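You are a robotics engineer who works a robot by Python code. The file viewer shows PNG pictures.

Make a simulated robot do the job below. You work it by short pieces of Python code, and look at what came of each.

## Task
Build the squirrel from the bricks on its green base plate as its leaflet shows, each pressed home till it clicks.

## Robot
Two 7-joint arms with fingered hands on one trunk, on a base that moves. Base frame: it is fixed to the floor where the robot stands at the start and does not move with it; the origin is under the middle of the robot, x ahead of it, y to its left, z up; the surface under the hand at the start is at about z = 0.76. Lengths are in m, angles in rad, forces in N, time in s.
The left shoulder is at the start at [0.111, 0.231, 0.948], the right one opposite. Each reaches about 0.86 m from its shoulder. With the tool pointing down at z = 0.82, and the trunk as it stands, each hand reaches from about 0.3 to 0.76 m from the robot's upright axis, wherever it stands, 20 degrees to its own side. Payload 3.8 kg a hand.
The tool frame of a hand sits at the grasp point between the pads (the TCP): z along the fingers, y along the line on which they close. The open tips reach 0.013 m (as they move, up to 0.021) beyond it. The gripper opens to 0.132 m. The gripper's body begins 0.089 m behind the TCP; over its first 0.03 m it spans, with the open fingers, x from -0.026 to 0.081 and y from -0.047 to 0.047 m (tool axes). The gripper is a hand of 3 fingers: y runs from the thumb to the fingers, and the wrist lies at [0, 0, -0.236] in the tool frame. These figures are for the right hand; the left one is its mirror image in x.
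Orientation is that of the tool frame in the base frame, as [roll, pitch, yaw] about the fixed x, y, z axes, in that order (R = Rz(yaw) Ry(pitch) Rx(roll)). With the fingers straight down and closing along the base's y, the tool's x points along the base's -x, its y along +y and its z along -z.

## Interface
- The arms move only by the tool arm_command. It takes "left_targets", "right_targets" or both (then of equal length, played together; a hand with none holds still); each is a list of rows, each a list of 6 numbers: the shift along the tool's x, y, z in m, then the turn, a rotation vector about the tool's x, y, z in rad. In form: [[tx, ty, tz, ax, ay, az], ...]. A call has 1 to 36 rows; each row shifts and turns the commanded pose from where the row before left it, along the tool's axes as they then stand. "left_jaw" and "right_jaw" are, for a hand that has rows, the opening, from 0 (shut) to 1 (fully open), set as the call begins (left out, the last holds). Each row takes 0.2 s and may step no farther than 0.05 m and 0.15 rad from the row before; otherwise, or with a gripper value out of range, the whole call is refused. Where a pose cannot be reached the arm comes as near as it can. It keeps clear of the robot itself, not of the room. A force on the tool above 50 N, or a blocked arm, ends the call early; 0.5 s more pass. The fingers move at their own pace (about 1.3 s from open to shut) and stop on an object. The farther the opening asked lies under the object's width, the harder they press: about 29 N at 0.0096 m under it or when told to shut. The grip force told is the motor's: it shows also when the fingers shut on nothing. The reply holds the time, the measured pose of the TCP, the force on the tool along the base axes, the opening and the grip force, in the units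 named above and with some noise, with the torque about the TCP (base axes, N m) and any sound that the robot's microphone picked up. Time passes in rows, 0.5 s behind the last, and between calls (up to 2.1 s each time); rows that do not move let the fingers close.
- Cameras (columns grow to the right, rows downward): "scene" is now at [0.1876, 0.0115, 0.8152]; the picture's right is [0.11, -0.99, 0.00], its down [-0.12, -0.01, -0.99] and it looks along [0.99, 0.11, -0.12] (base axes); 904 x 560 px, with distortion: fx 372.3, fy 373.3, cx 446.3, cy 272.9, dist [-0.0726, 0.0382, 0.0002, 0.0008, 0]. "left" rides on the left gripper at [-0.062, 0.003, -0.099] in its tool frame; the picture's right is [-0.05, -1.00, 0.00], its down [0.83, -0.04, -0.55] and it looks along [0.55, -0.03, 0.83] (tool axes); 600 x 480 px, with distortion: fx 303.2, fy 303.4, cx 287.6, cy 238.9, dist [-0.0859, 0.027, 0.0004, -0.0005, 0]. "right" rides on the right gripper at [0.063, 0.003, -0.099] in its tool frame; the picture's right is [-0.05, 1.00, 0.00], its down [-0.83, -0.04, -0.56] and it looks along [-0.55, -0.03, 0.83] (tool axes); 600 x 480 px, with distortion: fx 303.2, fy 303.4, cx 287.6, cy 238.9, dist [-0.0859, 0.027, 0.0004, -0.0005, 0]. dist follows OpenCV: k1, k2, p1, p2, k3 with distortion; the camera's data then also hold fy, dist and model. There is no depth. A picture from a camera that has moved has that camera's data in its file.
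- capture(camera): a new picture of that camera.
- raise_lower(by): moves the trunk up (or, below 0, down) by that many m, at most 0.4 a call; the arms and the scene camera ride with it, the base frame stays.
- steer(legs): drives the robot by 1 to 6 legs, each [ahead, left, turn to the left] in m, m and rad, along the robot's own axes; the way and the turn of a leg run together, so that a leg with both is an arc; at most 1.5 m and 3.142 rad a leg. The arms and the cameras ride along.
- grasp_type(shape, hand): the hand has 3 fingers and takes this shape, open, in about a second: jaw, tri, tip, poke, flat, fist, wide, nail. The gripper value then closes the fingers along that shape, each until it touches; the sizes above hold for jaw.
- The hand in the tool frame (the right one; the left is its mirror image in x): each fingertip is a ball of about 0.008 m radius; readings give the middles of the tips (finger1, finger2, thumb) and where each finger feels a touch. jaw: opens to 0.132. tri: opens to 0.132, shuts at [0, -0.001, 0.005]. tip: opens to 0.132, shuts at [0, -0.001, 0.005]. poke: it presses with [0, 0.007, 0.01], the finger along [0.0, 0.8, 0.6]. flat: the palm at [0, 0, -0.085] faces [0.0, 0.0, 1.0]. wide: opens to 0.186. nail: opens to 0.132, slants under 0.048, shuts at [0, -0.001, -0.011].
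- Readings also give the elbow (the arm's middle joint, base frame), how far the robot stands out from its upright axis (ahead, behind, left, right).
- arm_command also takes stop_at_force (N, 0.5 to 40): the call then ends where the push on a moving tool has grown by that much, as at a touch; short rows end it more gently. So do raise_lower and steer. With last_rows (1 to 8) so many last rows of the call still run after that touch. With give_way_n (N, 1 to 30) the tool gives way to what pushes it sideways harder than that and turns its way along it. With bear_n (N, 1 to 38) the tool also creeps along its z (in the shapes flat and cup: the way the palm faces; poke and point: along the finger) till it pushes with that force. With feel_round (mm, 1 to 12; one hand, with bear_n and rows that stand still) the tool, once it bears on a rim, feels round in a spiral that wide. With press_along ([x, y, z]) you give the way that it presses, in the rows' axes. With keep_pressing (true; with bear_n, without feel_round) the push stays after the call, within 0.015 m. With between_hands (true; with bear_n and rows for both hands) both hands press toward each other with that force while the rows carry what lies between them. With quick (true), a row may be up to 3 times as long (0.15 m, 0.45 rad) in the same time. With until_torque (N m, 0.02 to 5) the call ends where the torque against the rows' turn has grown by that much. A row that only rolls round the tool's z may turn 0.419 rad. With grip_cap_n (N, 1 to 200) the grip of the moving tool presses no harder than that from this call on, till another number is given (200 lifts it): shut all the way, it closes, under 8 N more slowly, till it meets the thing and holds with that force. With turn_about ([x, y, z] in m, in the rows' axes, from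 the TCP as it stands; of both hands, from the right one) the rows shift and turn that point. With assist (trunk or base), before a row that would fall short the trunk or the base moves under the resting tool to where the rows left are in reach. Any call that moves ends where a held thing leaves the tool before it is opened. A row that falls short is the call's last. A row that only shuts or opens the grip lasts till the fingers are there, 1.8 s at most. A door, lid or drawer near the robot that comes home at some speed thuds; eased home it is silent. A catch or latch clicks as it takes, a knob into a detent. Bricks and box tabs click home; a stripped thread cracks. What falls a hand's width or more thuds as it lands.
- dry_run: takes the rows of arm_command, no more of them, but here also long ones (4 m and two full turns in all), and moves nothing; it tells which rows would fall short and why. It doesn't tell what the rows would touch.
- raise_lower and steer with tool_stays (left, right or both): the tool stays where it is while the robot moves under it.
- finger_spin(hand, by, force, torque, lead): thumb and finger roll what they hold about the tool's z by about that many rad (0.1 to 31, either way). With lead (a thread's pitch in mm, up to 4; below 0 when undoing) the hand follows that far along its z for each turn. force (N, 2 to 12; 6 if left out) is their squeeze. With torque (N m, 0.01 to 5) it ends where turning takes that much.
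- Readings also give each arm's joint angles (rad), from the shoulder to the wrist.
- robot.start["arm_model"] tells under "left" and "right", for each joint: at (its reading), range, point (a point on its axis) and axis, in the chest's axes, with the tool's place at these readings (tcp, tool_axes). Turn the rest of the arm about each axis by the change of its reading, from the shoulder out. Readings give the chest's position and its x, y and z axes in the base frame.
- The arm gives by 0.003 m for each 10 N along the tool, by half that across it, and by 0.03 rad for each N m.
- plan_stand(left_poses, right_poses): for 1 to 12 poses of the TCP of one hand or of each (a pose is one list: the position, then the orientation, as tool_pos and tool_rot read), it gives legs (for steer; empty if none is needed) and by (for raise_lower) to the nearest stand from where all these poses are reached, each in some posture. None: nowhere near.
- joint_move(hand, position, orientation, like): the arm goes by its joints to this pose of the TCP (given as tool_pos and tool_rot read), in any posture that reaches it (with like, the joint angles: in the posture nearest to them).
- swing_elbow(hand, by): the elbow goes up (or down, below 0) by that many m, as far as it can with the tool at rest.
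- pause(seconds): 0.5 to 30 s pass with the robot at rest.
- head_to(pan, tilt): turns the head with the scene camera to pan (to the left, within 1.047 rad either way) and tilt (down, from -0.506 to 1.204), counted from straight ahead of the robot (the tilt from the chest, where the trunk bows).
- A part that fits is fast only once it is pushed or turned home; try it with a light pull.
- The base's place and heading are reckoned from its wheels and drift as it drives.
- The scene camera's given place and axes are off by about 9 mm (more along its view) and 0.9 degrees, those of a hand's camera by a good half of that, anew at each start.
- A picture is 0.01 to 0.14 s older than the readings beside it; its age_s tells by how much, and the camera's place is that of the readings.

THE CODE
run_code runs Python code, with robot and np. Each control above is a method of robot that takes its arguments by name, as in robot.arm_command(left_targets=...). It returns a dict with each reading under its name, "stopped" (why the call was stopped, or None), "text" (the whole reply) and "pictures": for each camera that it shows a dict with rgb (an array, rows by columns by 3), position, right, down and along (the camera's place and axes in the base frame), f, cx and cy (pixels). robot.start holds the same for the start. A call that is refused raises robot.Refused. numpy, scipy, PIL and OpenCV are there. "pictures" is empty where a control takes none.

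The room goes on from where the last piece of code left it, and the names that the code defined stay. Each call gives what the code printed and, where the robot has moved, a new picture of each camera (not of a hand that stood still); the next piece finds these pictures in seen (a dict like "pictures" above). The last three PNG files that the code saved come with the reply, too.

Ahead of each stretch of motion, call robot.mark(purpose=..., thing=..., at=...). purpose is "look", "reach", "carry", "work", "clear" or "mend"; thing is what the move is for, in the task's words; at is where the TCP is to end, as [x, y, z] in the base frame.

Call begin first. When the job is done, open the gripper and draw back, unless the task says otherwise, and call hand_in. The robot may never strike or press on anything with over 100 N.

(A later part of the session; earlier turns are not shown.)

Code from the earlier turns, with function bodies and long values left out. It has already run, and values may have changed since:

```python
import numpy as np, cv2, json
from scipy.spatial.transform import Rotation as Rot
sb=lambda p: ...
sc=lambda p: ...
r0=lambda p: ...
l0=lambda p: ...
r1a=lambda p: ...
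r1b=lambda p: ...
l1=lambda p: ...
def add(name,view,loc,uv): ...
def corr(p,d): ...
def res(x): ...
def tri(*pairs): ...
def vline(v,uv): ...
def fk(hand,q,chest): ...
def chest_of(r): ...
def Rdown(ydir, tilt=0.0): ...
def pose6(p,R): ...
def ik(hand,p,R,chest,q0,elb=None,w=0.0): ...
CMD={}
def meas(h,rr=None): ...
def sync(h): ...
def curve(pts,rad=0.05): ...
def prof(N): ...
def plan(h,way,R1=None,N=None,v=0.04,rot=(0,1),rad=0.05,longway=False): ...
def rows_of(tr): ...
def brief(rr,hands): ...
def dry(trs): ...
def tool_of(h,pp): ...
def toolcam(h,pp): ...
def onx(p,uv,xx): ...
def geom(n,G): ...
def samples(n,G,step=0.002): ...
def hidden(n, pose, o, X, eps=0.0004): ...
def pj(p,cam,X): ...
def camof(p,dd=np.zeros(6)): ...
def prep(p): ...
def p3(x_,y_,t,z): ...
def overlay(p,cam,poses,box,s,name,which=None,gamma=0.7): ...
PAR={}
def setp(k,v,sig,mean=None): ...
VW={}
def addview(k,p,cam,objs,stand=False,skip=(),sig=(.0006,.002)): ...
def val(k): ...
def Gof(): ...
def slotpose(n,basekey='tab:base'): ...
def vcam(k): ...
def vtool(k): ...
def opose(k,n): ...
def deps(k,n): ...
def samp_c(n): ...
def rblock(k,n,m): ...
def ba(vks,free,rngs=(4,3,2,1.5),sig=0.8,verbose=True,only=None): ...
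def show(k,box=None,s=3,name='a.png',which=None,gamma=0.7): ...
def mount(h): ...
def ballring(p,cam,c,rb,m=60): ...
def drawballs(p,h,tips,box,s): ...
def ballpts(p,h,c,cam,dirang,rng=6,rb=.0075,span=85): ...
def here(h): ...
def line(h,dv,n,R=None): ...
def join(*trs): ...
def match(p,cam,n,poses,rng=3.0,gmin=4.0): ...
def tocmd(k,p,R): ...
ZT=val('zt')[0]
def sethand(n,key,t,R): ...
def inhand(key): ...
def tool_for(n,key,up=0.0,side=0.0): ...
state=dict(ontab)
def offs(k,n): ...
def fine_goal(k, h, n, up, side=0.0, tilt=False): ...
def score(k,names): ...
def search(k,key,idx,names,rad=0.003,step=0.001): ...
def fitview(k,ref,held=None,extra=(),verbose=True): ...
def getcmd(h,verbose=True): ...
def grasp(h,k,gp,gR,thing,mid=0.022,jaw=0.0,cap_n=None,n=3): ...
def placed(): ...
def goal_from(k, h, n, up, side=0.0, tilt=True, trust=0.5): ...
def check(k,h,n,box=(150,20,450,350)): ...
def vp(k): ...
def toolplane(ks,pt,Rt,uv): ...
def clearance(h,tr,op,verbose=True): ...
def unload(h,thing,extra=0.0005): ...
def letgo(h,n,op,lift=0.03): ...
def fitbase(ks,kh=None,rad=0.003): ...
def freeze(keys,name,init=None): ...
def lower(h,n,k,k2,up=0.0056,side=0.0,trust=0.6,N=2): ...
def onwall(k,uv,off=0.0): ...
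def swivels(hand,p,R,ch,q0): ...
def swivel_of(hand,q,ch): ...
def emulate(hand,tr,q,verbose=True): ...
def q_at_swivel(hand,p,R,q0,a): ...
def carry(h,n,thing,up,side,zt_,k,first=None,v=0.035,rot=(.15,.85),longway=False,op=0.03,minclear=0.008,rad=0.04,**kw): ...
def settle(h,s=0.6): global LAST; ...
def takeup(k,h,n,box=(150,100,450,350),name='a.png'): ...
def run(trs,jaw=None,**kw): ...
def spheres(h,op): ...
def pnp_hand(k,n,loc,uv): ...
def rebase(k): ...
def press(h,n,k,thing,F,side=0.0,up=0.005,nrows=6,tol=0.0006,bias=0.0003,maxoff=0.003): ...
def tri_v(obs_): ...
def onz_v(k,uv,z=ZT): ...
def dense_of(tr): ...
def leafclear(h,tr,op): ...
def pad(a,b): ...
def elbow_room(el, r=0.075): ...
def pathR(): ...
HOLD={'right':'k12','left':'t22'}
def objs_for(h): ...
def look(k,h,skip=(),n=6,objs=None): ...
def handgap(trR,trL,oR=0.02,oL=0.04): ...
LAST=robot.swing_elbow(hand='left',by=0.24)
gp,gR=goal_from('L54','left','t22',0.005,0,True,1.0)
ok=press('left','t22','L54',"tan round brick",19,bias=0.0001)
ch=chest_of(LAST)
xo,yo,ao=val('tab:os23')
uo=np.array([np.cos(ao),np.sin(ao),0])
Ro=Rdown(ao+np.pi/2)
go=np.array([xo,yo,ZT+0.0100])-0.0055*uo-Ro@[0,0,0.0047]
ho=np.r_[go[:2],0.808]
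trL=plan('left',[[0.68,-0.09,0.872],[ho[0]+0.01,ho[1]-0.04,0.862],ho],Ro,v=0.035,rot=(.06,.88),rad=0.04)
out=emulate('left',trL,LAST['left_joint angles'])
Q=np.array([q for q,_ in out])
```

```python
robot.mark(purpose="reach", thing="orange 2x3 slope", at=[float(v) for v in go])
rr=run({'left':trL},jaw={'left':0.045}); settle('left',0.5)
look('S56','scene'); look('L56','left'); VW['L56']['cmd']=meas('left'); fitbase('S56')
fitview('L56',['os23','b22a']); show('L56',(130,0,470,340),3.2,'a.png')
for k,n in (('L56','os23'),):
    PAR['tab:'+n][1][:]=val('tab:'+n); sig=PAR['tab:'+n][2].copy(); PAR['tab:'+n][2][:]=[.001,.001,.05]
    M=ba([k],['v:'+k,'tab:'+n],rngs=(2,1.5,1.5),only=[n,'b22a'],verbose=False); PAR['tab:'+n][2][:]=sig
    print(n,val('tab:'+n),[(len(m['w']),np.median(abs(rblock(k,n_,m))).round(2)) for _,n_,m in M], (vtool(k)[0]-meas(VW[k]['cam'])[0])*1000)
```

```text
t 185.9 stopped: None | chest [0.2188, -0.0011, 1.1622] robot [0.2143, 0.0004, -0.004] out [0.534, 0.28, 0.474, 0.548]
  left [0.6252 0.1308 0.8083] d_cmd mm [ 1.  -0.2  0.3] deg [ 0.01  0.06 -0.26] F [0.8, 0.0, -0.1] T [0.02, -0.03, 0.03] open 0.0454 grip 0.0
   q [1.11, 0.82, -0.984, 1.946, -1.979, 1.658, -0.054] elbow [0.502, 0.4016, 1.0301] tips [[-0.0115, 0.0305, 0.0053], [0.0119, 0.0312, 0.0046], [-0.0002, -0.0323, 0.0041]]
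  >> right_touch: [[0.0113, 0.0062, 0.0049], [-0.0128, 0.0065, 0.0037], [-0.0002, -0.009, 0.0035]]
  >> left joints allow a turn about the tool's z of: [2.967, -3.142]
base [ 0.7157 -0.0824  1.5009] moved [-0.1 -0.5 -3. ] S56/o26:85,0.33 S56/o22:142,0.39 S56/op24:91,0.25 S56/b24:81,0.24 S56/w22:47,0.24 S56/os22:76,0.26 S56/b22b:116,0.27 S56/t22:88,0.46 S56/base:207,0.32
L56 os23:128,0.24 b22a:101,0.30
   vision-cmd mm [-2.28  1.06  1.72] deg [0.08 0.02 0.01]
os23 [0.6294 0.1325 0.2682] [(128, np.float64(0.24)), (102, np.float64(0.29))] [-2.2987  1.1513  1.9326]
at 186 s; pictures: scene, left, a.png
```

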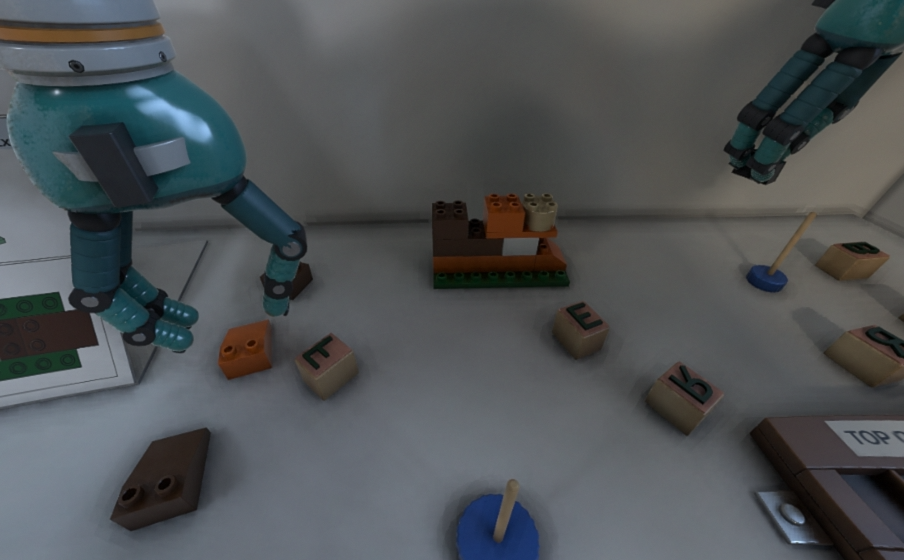

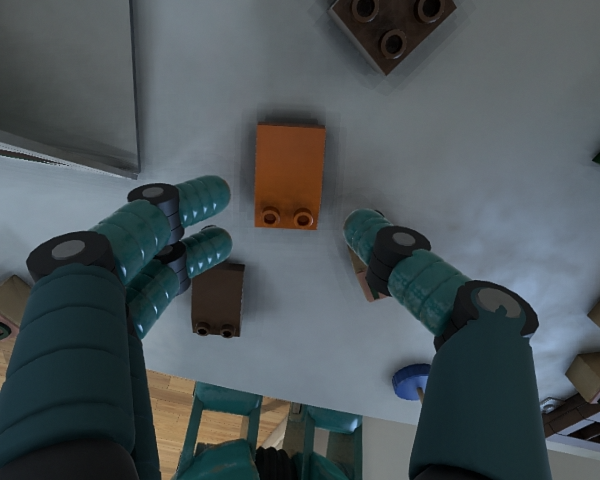

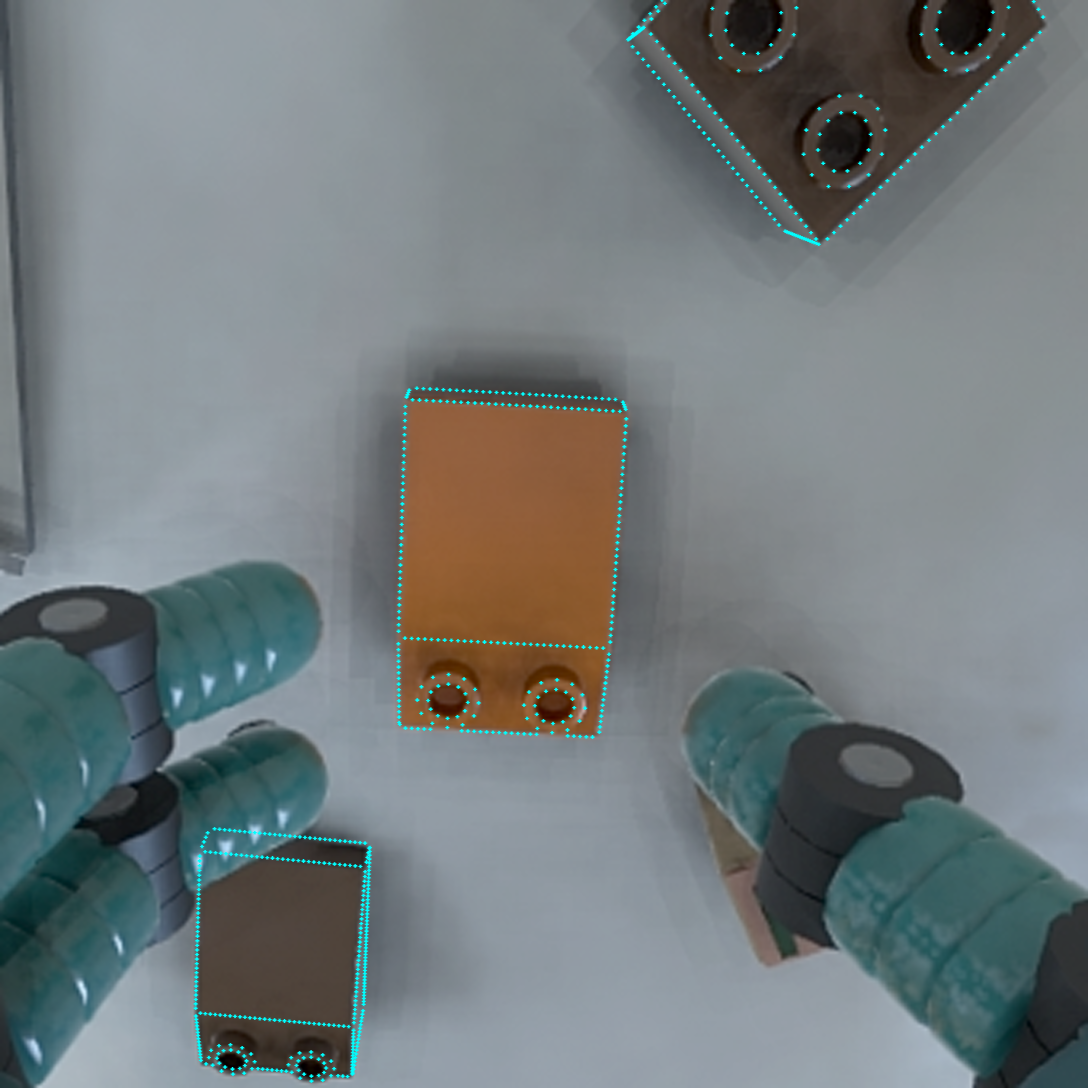

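```python
rebase('L56')
xo,yo,ao=val('tab:os23'); uo=np.array([np.cos(ao),np.sin(ao),0]); Ro=Rdown(ao+np.pi/2)
go=np.array([xo,yo,ZT+0.0110])-0.0055*uo-Ro@[0,0,0.0047]
HOLD['left']='os23'
if grasp('left','L56',go,Ro,"orange 2x3 slope",mid=0.018): takeup('L57','left','os23')
```

```text
t 188.5 stopped: None | chest [0.2188, -0.0011, 1.1621] robot [0.2143, 0.0004, -0.004] out [0.534, 0.28, 0.47, 0.548]
  left [0.6263 0.1309 0.7743] d_cmd mm [ 2.3 -0.2 -2.7] deg [ 0.07  0.08 -0.04] F [-0.2, -0.6, 0.7] T [0.01, 0.0, -0.03] open 0.0454 grip 0.0
   q [1.072, 0.796, -1.025, 1.892, -2.042, 1.599, -0.084] elbow [0.4996, 0.3988, 1.0153] tips [[-0.0115, 0.0305, 0.0053], [0.0119, 0.0312, 0.0046], [-0.0002, -0.0323, 0.0041]]
  >> right_touch: [[0.0113, 0.0066, 0.005], [-0.0116, 0.0079, 0.0048], [0.0002, -0.0089, 0.0029]]
  >> left joints allow a turn about the tool's z of: [2.967, -3.316]
t 190.2 stopped: None | chest [0.2189, -0.0011, 1.1621] robot [0.2143, 0.0004, -0.004] out [0.534, 0.28, 0.47, 0.548]
  left [0.6262 0.1308 0.7744] d_cmd mm [ 2.2 -0.3 -2.6] deg [ 0.05 -0.05 -0.21] F [0.0, 0.2, -1.0] T [0.01, 0.01, -0.01] open 0.0279 grip 29.2
   q [1.072, 0.796, -1.025, 1.892, -2.042, 1.599, -0.084] elbow [0.4997, 0.3985, 1.016] tips [[-0.0126, 0.0212, 0.0049], [0.0119, 0.0218, 0.005], [0.0002, -0.0195, 0.0032]]
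  >> left_mean force: [0.18, 0.13, 0.07]
  >> left_touch: [[-0.0115, 0.0166, 0.0054], [0.0121, 0.0174, 0.0056], [0.0006, -0.0147, 0.0029]]
  >> right_mean force: [0.08, 0.13, 0.1]
  >> right_touch: [[0.0103, 0.0061, 0.0046], [-0.0126, 0.0066, 0.0045], [-0.0004, -0.0085, 0.0025]]
  >> left joints allow a turn about the tool's z of: [2.967, -3.316]
   in hand [-5.04 -0.6  14.03] [ 179.01   -0.75 -178.38] [(111, np.float64(0.2))]
at 190 s; pictures: scene, left, a.png
```

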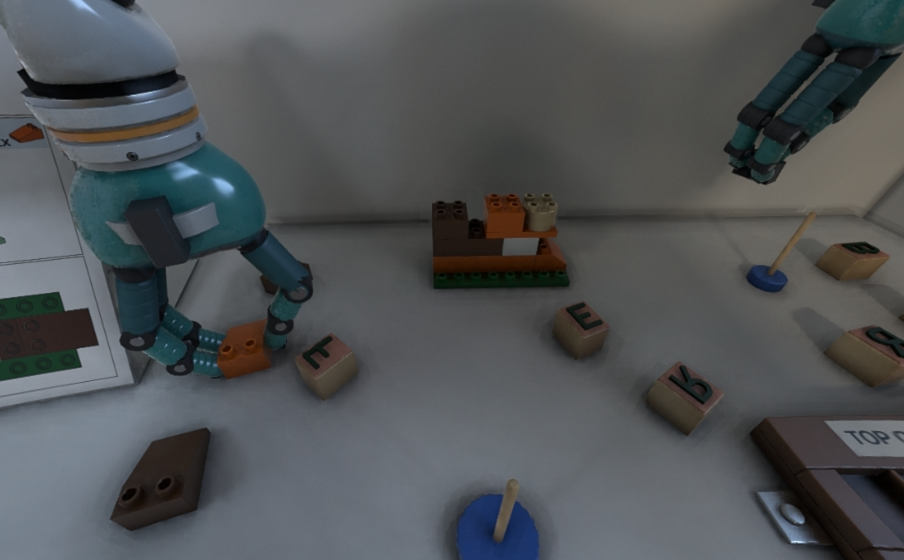

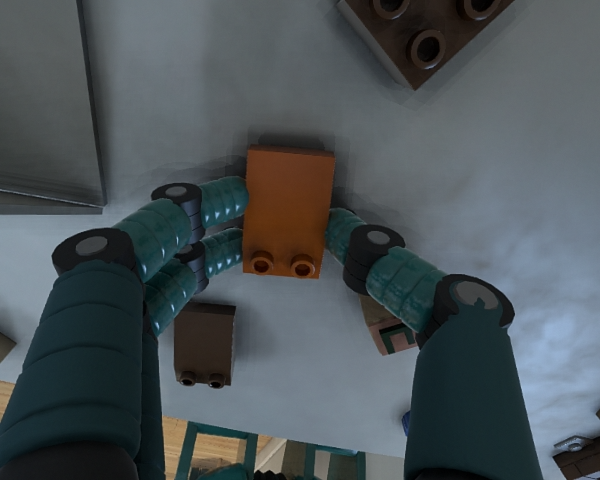

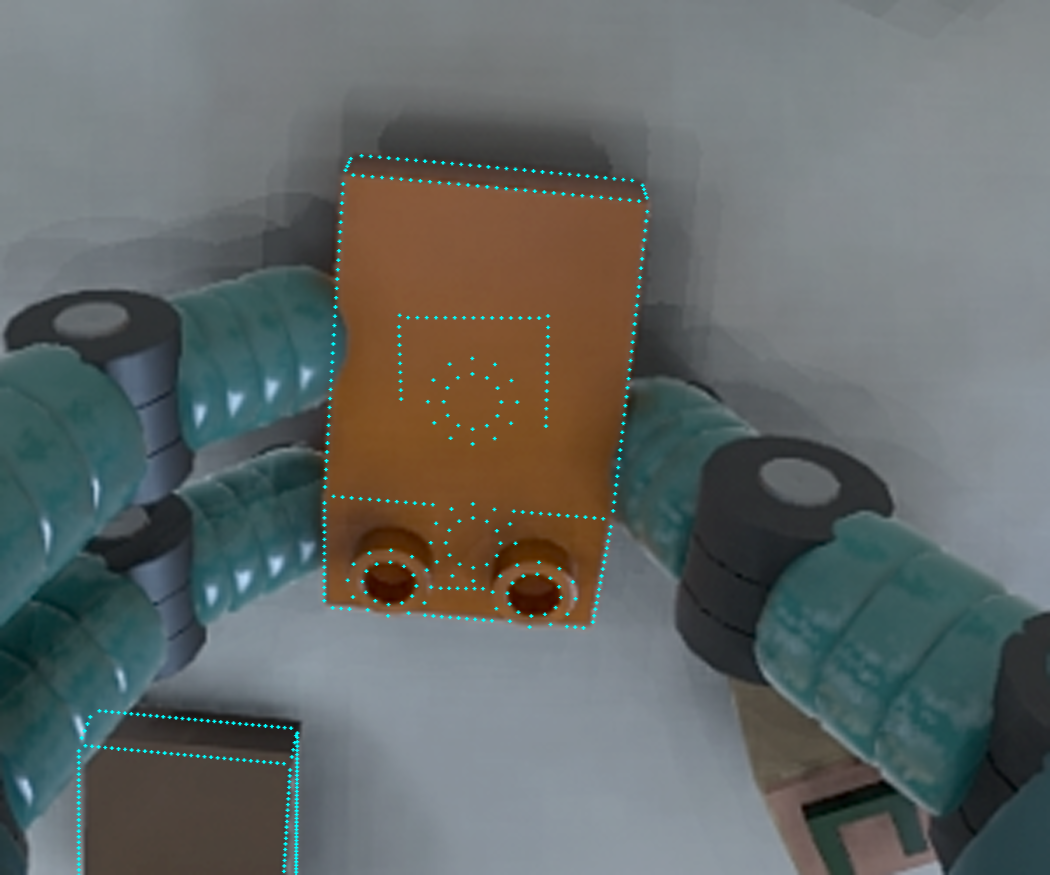

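```python
def takeup(k,h,n,box=(150,100,450,350),name='a.png'):
    HOLD[h]=n; look(k,h); pv,Rv=vtool(k); PAR['v:'+k][0][:3]=0.5*(meas(h)[0]-pv)
    pv,Rv=vtool(k); t,R=opose(k,n); key='hand:'+n; sethand(n,key,Rv.T@(t-pv),Rv.T@R)
    state[n]=key; VW[k]['objs']=objs_for(h)
    search(k,key,(0,1),[n],0.003,0.00075); M=ba([k],[key],rngs=(5,3,2,1.5),only=[n],verbose=False)
    t,R=inhand(key); print('   in hand',(t*1000).round(2),np.degrees(Rot.from_matrix(R).as_euler('xyz')).round(2),[(len(m['w']),np.median(abs(rblock(k,n,m))).round(2)) for _,_,m in M]); show(k,box,3.5,name)
    return t,R
def vet(h,tr,op):
    global ch
    ch=chest_of(LAST); c=clearance(h,tr,op).min(); l=leafclear(h,tr,op); o='right' if h=='left' else 'left'
    g=handgap([CMD['right']],tr) if h=='left' else handgap(tr,[CMD['left']])
    out=emulate(h,tr,LAST[h+'_joint angles']); Q=np.array([q for q,_ in out]); print('    ',Q.min(0).round(2),Q.max(0).round(2))
    txt=robot.dry_run(**{h+'_targets':rows_of(tr)})['text']; print(txt.split('\n')[0])
    return c>0.008 and l>0.008 and g>0.02 and 'every row is in reach' in txt and Q[:,3].max()<2.45
# take out the offset between the vision-based aim and the measured pose before the long carry
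CMD['left']=(getcmd('left'),CMD['left'][1])
gp,gR=tool_for('os23',state['os23'],0.0075,0); p0=CMD['left'][0]; print(gp,np.degrees(np.arctan2(gR[1,1],gR[0,1])))
trL=plan('left',[[p0[0],p0[1]-0.003,0.845],[0.645,0.02,0.88],[gp[0],gp[1],0.882],gp],gR,v=0.035,rot=(.15,.8),rad=0.035); trL+=[trL[-1]]
if vet('left',trL,0.03):
    robot.mark(purpose="carry", thing="orange 2x3 slope", at=[float(v) for v in tool_for('os23',state['os23'])[0]])
    rr=run({'left':trL}); settle('left',0.5)
    look('L58','left'); VW['L58']['cmd']=meas('left'); fitview('L58',placed(),'os23'); show('L58',(150,20,450,380),3.2,'a.png')
```

```text
aim left [0.626  0.1309 0.7751] - tracked mm [ 2.  -0.2 -1.9]
[ 0.7157 -0.0852  0.8532] -2.38017316673848
clear mm: back wall 26 right wall 400 sticks 136 rows 24
leaflet clear mm 15 end 252
hand gap mm 104
  end q [ 1.6   0.24 -1.19  1.13 -1.83  1.54 -1.99] elbow [0.575 0.184 1.1  ] swivel -12 min elbow-wall mm 673 end 673
     [ 1.07  0.24 -1.19  1.13 -2.04  1.54 -1.99] [ 1.61  0.82 -0.97  1.96 -1.81  1.71 -0.05]
every row is in reach
t 195.3 stopped: None | chest [0.2189, -0.0011, 1.1622] robot [0.2143, 0.0004, -0.004] out [0.561, 0.28, 0.308, 0.548]
  left [ 0.7146 -0.0859  0.8543] d_cmd mm [-1.1 -0.7  1.1] deg [ 0.08 -0.15 -0.23] F [0.8, 0.8, 0.0] T [-0.01, 0.02, -0.02] open 0.0279 grip 28.9
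   q [1.611, 0.243, -1.206, 1.138, -1.817, 1.532, -1.981] elbow [0.5766, 0.1828, 1.1027] tips [[-0.0126, 0.0212, 0.0049], [0.0119, 0.0218, 0.005], [0.0002, -0.0195, 0.0032]]
  >> left_touch: [[-0.0111, 0.0158, 0.0046], [0.0122, 0.0166, 0.0042], [0.0005, -0.0153, 0.003]]
  >> right_touch: [[0.0102, 0.0072, 0.0051], [-0.0117, 0.0068, 0.0045], [0.0001, -0.0087, 0.0037]]
  >> left joints allow a turn about the tool's z of: [1.047, -5.411]
L58 op24:48,0.24 os23:122,0.19 os22:67,0.21 b22b:70,0.21 t22:71,0.31 base:286,0.26
   vision-cmd mm [0.2  0.24 0.41] deg [0.06 0.   0.04]
   in hand [-5.18 -0.76 14.07] [ 178.6    -0.58 -178.46]
L58 os23 off (u,v,z) mm [-0.36  1.05  9.08] deg [0.27 0.02 0.  ]
at 196 s; pictures: scene, left, a.png
```

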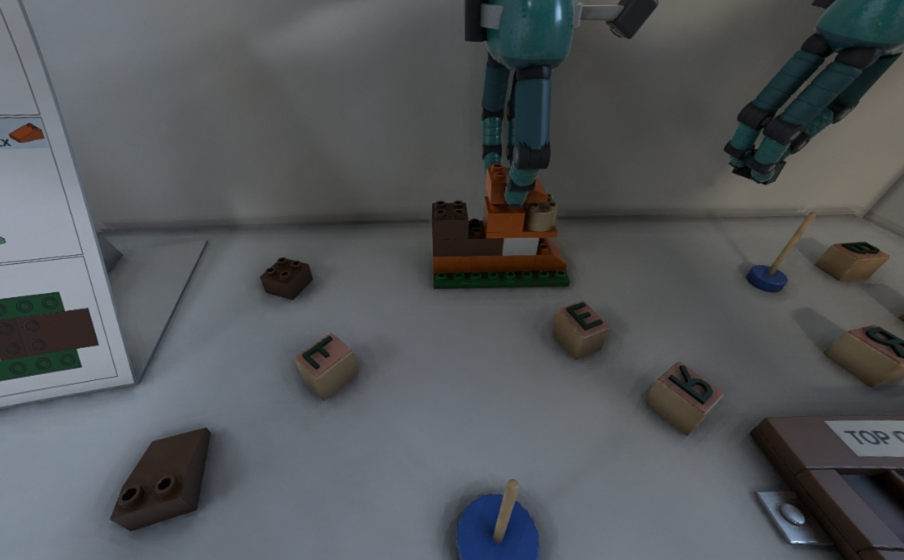

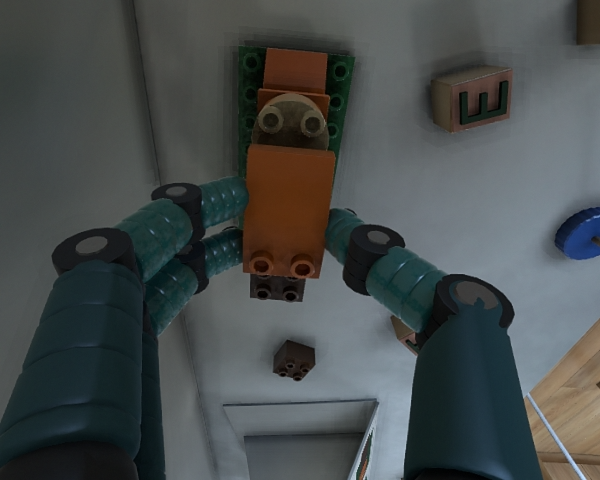

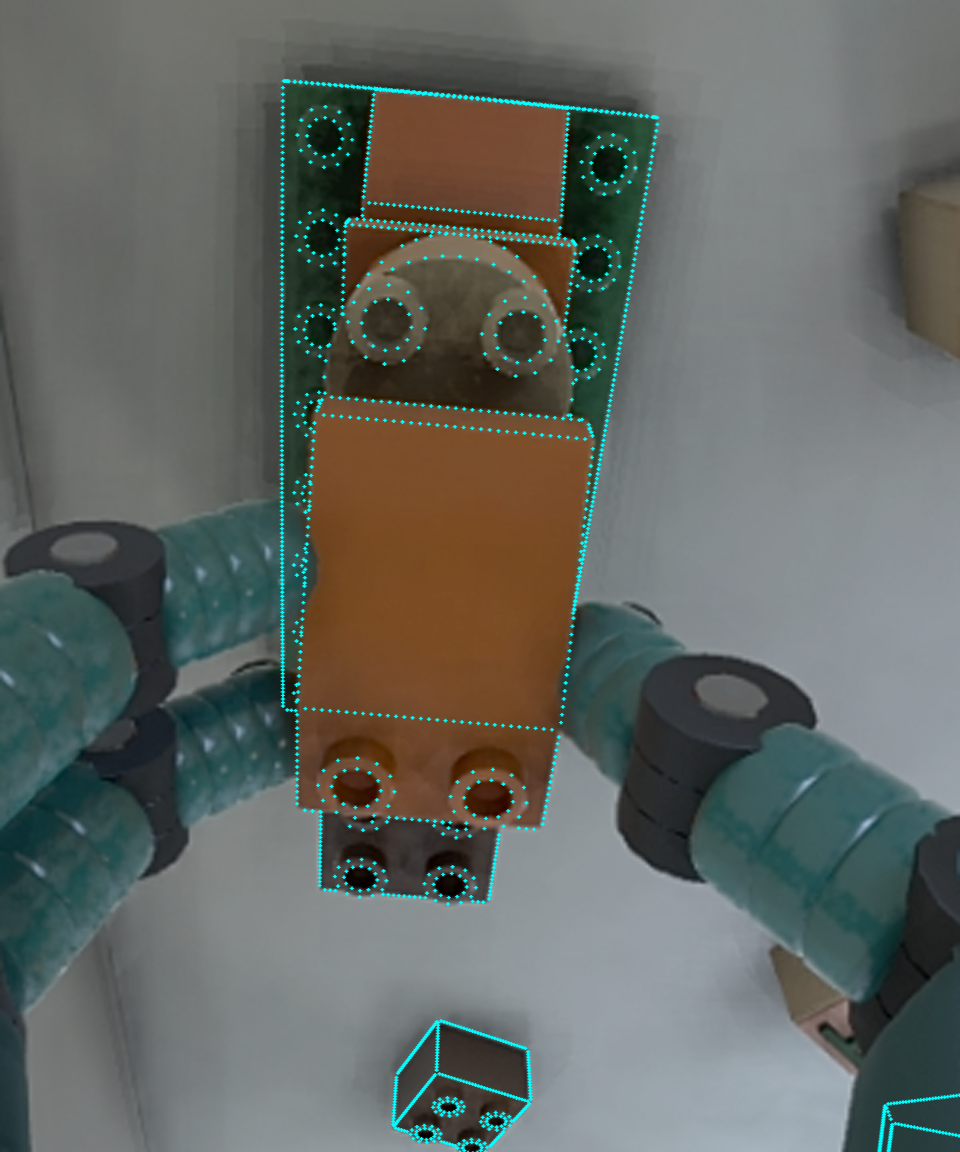

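```python
rebase('L58'); lower('left','os23','L58','L59',up=0.0056,trust=1.0,N=2)
gp,gR=goal_from('L59','left','os23',0.005,0,True,1.0); e=gp-CMD['left'][0]; print(e)
if np.linalg.norm(e[:2])<0.0015:
    ok=press('left','os23','L59',"orange 2x3 slope",23,bias=0.0002); print(ok)
    check('L60','left','os23',(150,20,450,350))
```

```text
t 196.5 stopped: None | chest [0.2189, -0.0011, 1.1621] robot [0.2143, 0.0004, -0.004] out [0.562, 0.28, 0.308, 0.548]
  left [ 0.7157 -0.0852  0.8496] d_cmd mm [-0.1 -0.1 -1.7] deg [-0.06  0.38 -0.15] F [0.4, 1.2, -0.3] T [-0.02, -0.03, 0.0] open 0.0279 grip 29.0
   q [1.606, 0.241, -1.208, 1.131, -1.82, 1.527, -1.988] elbow [0.577, 0.1837, 1.1006] tips [[-0.0126, 0.0212, 0.0049], [0.0119, 0.0218, 0.005], [0.0002, -0.0195, 0.0032]]
  >> left_touch: [[-0.0108, 0.016, 0.0057], [0.0123, 0.0168, 0.0049], [-0.0001, -0.0152, 0.0033]]
  >> right_touch: [[0.011, 0.0067, 0.0047], [-0.0118, 0.0072, 0.0041], [0.0003, -0.0091, 0.0032]]
  >> left joints allow a turn about the tool's z of: [1.047, -5.411]
L59 op24:48,0.22 os23:123,0.19 os22:67,0.19 b22b:79,0.22 t22:72,0.32 base:284,0.28
   vision-cmd mm [0.17 0.61 0.54] deg [-0.05  0.33  0.02]
   in hand [-5.12 -0.7  14.13] [ 178.82   -0.72 -178.4 ]
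L59 os23 off (u,v,z) mm [ 0.66 -0.11  6.09] deg [ 0.1  -0.08 -0.04]
[-0.0002 -0.0006 -0.0011]
t 198.1 stopped: None | chest [0.2176, 0.0, 1.161] robot [0.2143, 0.0004, -0.004] out [0.562, 0.28, 0.309, 0.547]
  left [ 0.7153 -0.0856  0.8419] d_cmd mm [-0.3 -0.1 -9.4] deg [-0.13 -0.38 -0.18] F [-0.5, 4.0, 22.0] T [0.05, -0.02, 0.0] open 0.0289 grip 28.5
   q [1.595, 0.237, -1.22, 1.129, -1.834, 1.504, -1.984] elbow [0.575, 0.1821, 1.0958] tips [[-0.0126, 0.0212, 0.0049], [0.0127, 0.0219, 0.0034], [0.0002, -0.0195, 0.0032]]
  >> left_mean force: [-0.99, 3.01, 18.11]
  >> left_touch: [[-0.0108, 0.0164, 0.0051], [0.0118, 0.0168, 0.0041], [0.0002, -0.015, 0.0024]]
  >> right_mean force: [0.18, 0.13, 0.02]
  >> right_touch: [[0.0105, 0.006, 0.0047], [-0.0125, 0.0071, 0.0037], [0.0003, -0.0085, 0.0032]]
  >> left joints allow a turn about the tool's z of: [1.047, -5.411]
  >> heard: click
True
L60 op24:47,0.18 os23:114,0.20 os22:67,0.21 b22b:111,0.21 t22:72,0.50 base:289,0.34
   vision-cmd mm [0.57 0.51 1.85] deg [-0.08  0.03  0.09]
   in hand [-4.94 -0.81 12.55] [ 178.59   -1.43 -178.21]
L60 os23 off (u,v,z) mm [ 0.19 -0.08 -0.45] deg [-0.46 -0.6  -0.28]
at 198 s; pictures: scene, left, a.png
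```

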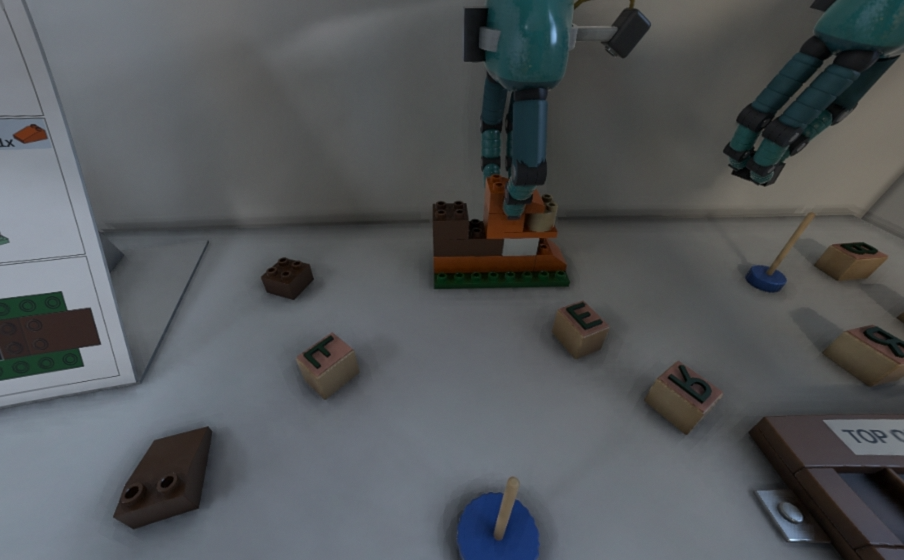

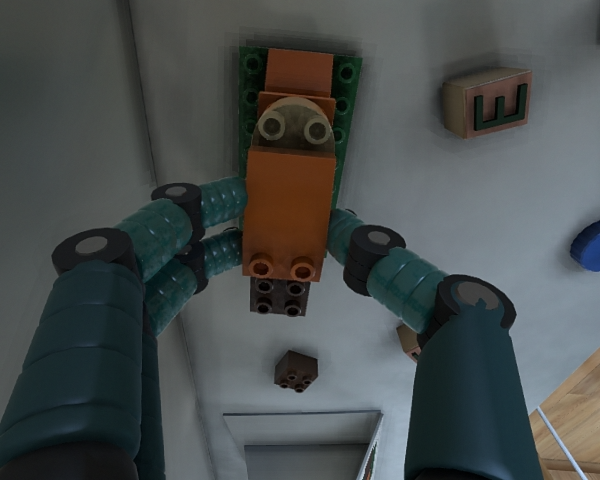

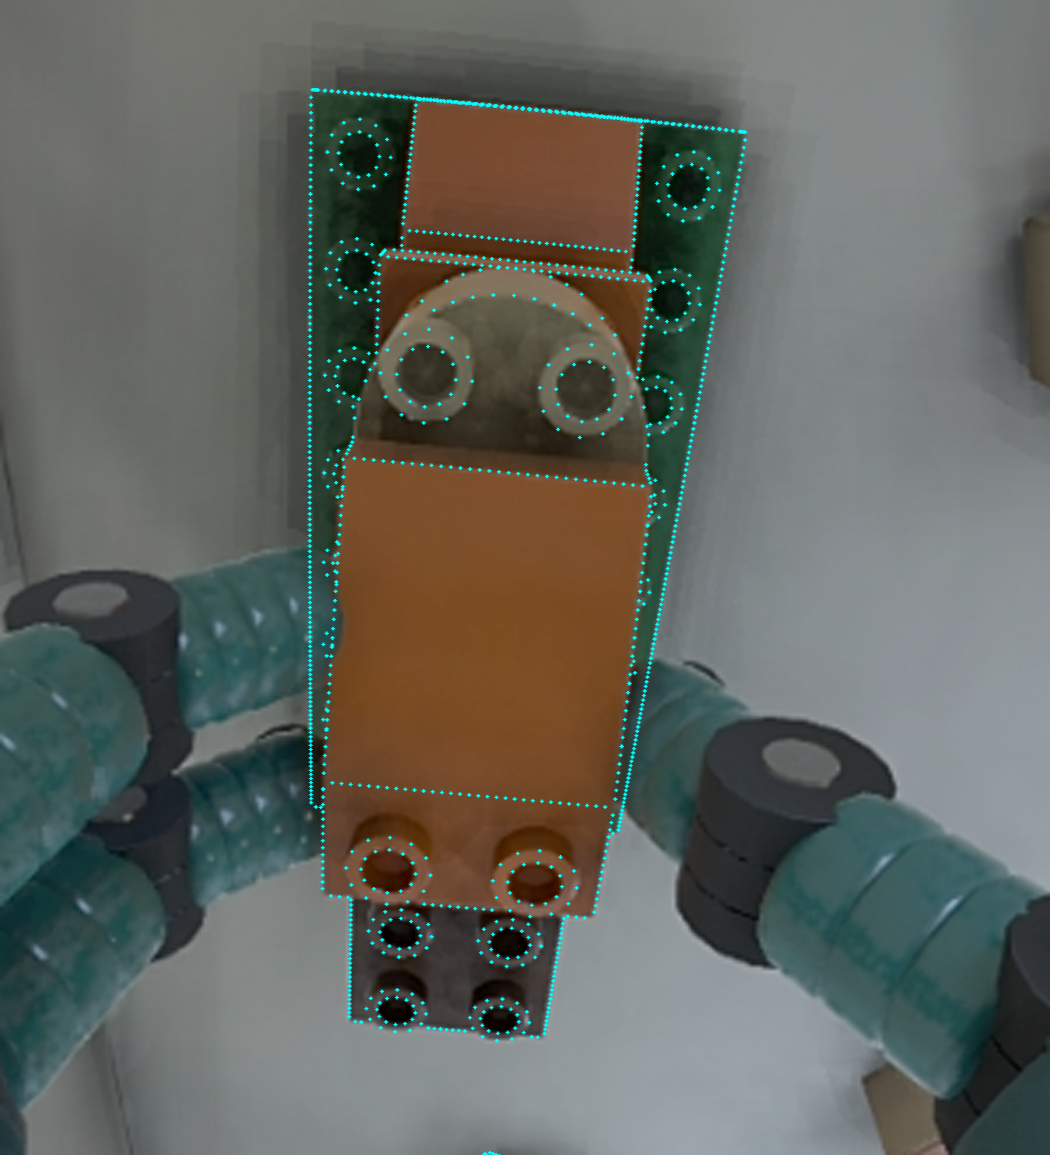

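```python
unload('left',"orange 2x3 slope"); letgo('left','os23',0.046); HOLD['left']=None
xb,yb,ab=val('tab:b22a'); Rb2=Rdown(ab-np.pi/2); gb=np.array([xb,yb,ZT+0.014])-Rb2@[0,0,0.0047]; hb_=np.r_[gb[:2],0.812]
trL=plan('left',[[0.713,0.02,0.875],[hb_[0],hb_[1]-0.005,0.85],hb_],Rb2,v=0.035,rot=(.25,.9),rad=0.04)
if vet('left',trL,0.046):
    robot.mark(purpose="reach", thing="brown 2x2 brick", at=[float(v) for v in gb])
    rr=run({'left':trL}); settle('left',0.5)
    look('S61','scene'); look('L61','left'); VW['L61']['cmd']=meas('left'); fitbase('S61')
    fitview('L61',['b22a']); show('L61',(130,0,470,340),3.2,'a.png')
    k,n='L61','b22a'
    PAR['tab:'+n][1][:]=val('tab:'+n); sig=PAR['tab:'+n][2].copy(); PAR['tab:'+n][2][:]=[.0005,.0005,.05]
    M=ba([k],['v:'+k,'tab:'+n],rngs=(2,1.5,1.5),only=[n],verbose=False); PAR['tab:'+n][2][:]=sig
    print(n,val('tab:'+n),[(len(m['w']),np.median(abs(rblock(k,n_,m))).round(2)) for _,n_,m in M], (vtool(k)[0]-meas(VW[k]['cam'])[0])*1000)
```

```text
aim left [ 0.715  -0.0861  0.8326] - tracked mm [ -0.6  -0.6 -18.8]
t 198.8 stopped: None | chest [0.2198, -0.0006, 1.1603] robot [0.2143, 0.0004, -0.004] out [0.561, 0.28, 0.308, 0.548]
  left [ 0.7137 -0.0858  0.8437] d_cmd mm [-1.9 -0.3  1.3] deg [-0.01 -0.27 -0.07] F [0.4, 0.1, 1.5] T [-0.02, -0.05, -0.02] open 0.0284 grip 29.5
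   q [1.599, 0.241, -1.22, 1.141, -1.833, 1.511, -1.976] elbow [0.5774, 0.1829, 1.1002] tips [[-0.0126, 0.0212, 0.0049], [0.0127, 0.0219, 0.0034], [0.0002, -0.0195, 0.0032]]
  >> left_touch: [[-0.011, 0.0163, 0.005], [0.0119, 0.0172, 0.0036], [0.0002, -0.0152, 0.0034]]
  >> right_touch: [[0.0116, 0.0054, 0.0053], [-0.012, 0.0073, 0.0039], [-0.0004, -0.0102, 0.0029]]
  >> left joints allow a turn about the tool's z of: [1.047, -5.411]
t 200.8 stopped: None | chest [0.2198, -0.0007, 1.1606] robot [0.2143, 0.0004, -0.004] out [0.565, 0.28, 0.307, 0.548]
  left [ 0.7136 -0.0851  0.8733] d_cmd mm [-2.   0.4  0.9] deg [ 0.05 -0.21 -0.01] F [0.4, 0.9, 0.3] T [0.01, -0.01, -0.02] open 0.0456 grip 0.2
   q [1.639, 0.262, -1.197, 1.171, -1.799, 1.553, -1.962] elbow [0.5781, 0.188, 1.1132] tips [[-0.012, 0.031, 0.0053], [0.0124, 0.0305, 0.0055], [0.0001, -0.0316, 0.004]]
  >> right_touch: [[0.0115, 0.0071, 0.0051], [-0.0124, 0.0071, 0.0034], [0.0002, -0.0088, 0.0034]]
  >> left joints allow a turn about the tool's z of: [1.047, -5.236]
clear mm: back wall 23 right wall 399 sticks 175 rows 10
leaflet clear mm 47 end 47
hand gap mm 111
  end q [ 1.38  0.78 -1.22  1.61 -1.81  1.46 -2.47] elbow [0.549 0.37  1.089] swivel -4 min elbow-wall mm 677 end 857
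     [ 1.38  0.26 -1.22  1.17 -1.81  1.46 -2.47] [ 1.64  0.79 -1.18  1.63 -1.76  1.57 -1.95]
every row is in reach
t 203.1 stopped: None | chest [0.2189, -0.0, 1.1617] robot [0.2143, 0.0004, -0.004] out [0.559, 0.28, 0.436, 0.548]
  left [0.7057 0.1191 0.8141] d_cmd mm [-0.8  0.2  2.1] deg [ 0.01  0.03 -0.09] F [-0.7, 0.1, -0.2] T [0.01, 0.0, 0.02] open 0.0456 grip 0.2
   q [1.375, 0.784, -1.215, 1.606, -1.81, 1.463, -2.475] elbow [0.5477, 0.3698, 1.0882] tips [[-0.012, 0.031, 0.0053], [0.0124, 0.0305, 0.0055], [0.0001, -0.0316, 0.004]]
  >> right_touch: [[0.0116, 0.0054, 0.0052], [-0.0116, 0.0071, 0.0038], [-0.0001, -0.009, 0.0031]]
  >> left joints allow a turn about the tool's z of: [0.524, -5.76]
base [ 0.715  -0.0831  1.5014] moved [-0.7 -0.7  0.5] S61/o26:88,0.32 S61/o22:60,0.50 S61/op24:86,0.27 S61/b24:87,0.25 S61/w22:47,0.28 S61/os23:145,0.29 S61/os22:77,0.25 S61/b22b:119,0.29 S61/t22:49,0.42 S61/base:216,0.29
L61 b22a:181,0.24
   vision-cmd mm [-0.06  0.2   0.16] deg [ 0.09 -0.    0.02]
b22a [0.7065 0.119  1.1333] [(182, np.float64(0.24))] [-0.0173  0.2869  0.1657]
at 204 s; pictures: scene, left, a.png
```

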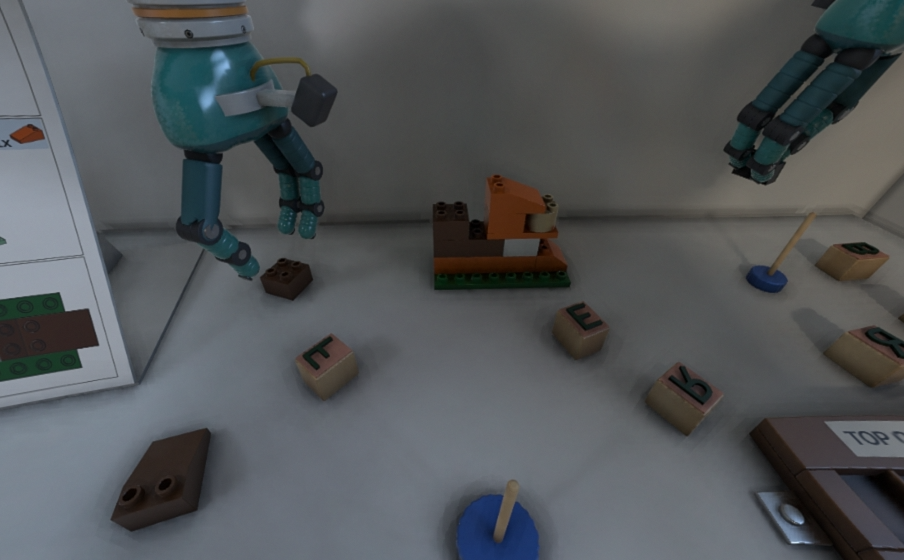

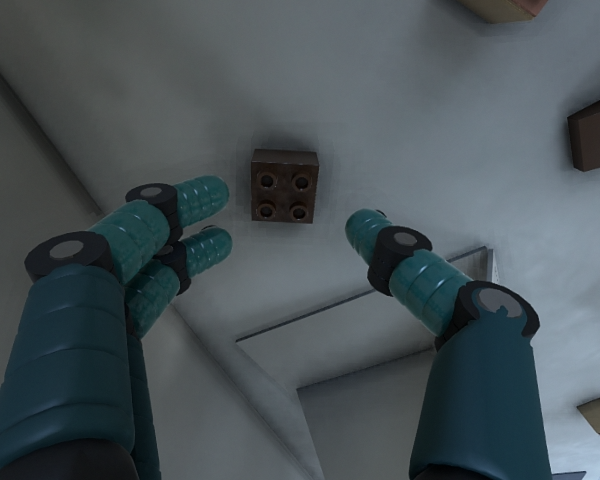

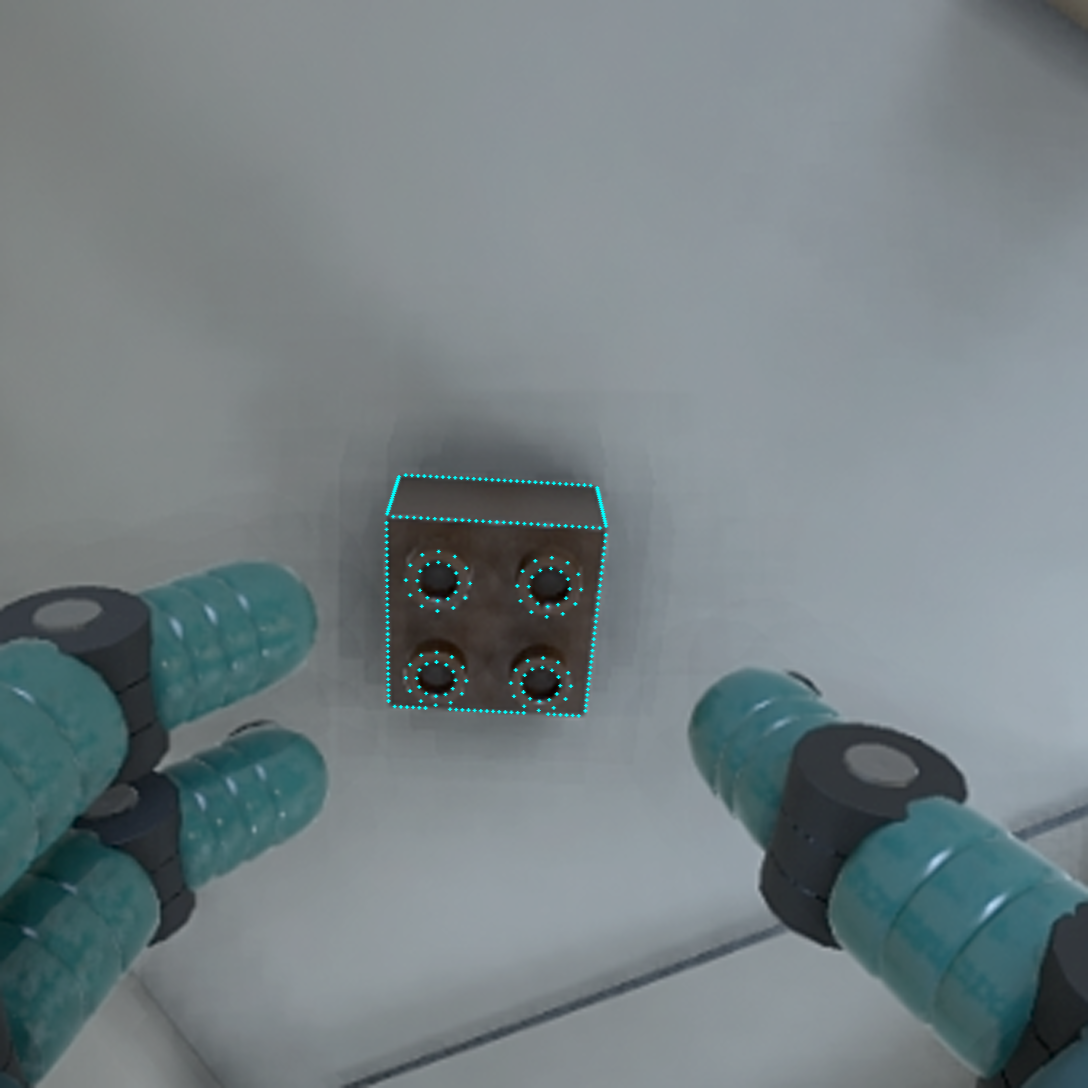

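```python
rebase('L61')
xb,yb,ab=val('tab:b22a'); Rb2=Rdown(ab-np.pi/2); gb=np.array([xb,yb,ZT+0.0135])-Rb2@[0,0,0.0047]
if grasp('left','L61',gb,Rb2,"brown 2x2 brick"): takeup('L62','left','b22a')
```

```text
t 205.7 stopped: None | chest [0.2189, -0.0, 1.1617] robot [0.2143, 0.0004, -0.004] out [0.56, 0.28, 0.429, 0.548]
  left [0.7069 0.1183 0.7771] d_cmd mm [ 0.4 -0.7 -2.4] deg [-0.01 -0.03  0.04] F [0.5, -0.7, -0.1] T [0.0, 0.02, 0.01] open 0.0456 grip 0.0
   q [1.333, 0.744, -1.248, 1.546, -1.857, 1.405, -2.494] elbow [0.5457, 0.3599, 1.0713] tips [[-0.012, 0.031, 0.0053], [0.0124, 0.0305, 0.0055], [0.0001, -0.0316, 0.004]]
  >> right_touch: [[0.0108, 0.0066, 0.0051], [-0.012, 0.0062, 0.0038], [0.0004, -0.0088, 0.0026]]
  >> left joints allow a turn about the tool's z of: [0.524, -5.934]
t 207.3 stopped: None | chest [0.2189, -0.0, 1.1617] robot [0.2143, 0.0004, -0.004] out [0.555, 0.28, 0.43, 0.548]
  left [0.7053 0.1181 0.7769] d_cmd mm [-1.2 -0.9 -2.6] deg [-0.01 -0.03  0.04] F [0.0, 1.0, 0.4] T [0.04, 0.01, -0.03] open 0.0278 grip 29.3
   q [1.333, 0.745, -1.248, 1.548, -1.857, 1.405, -2.494] elbow [0.5463, 0.3628, 1.068] tips [[-0.0119, 0.0212, 0.0048], [0.012, 0.0226, 0.0054], [-0.0004, -0.0212, 0.0027]]
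  >> left_mean force: [-0.1, -0.02, 0.14]
  >> left_touch: [[-0.0108, 0.0162, 0.0058], [0.012, 0.0166, 0.0047], [0.0007, -0.0154, 0.003]]
  >> right_mean force: [-0.45, 0.03, -0.06]
  >> right_touch: [[0.0106, 0.0066, 0.0054], [-0.0118, 0.0072, 0.0033], [-0.0003, -0.0092, 0.0039]]
  >> left joints allow a turn about the tool's z of: [0.524, -5.934]
   in hand [ 0.53 -0.64 15.83] [-178.51   -0.3     1.32] [(141, np.float64(0.26))]
at 207 s; pictures: scene, left, a.png
```

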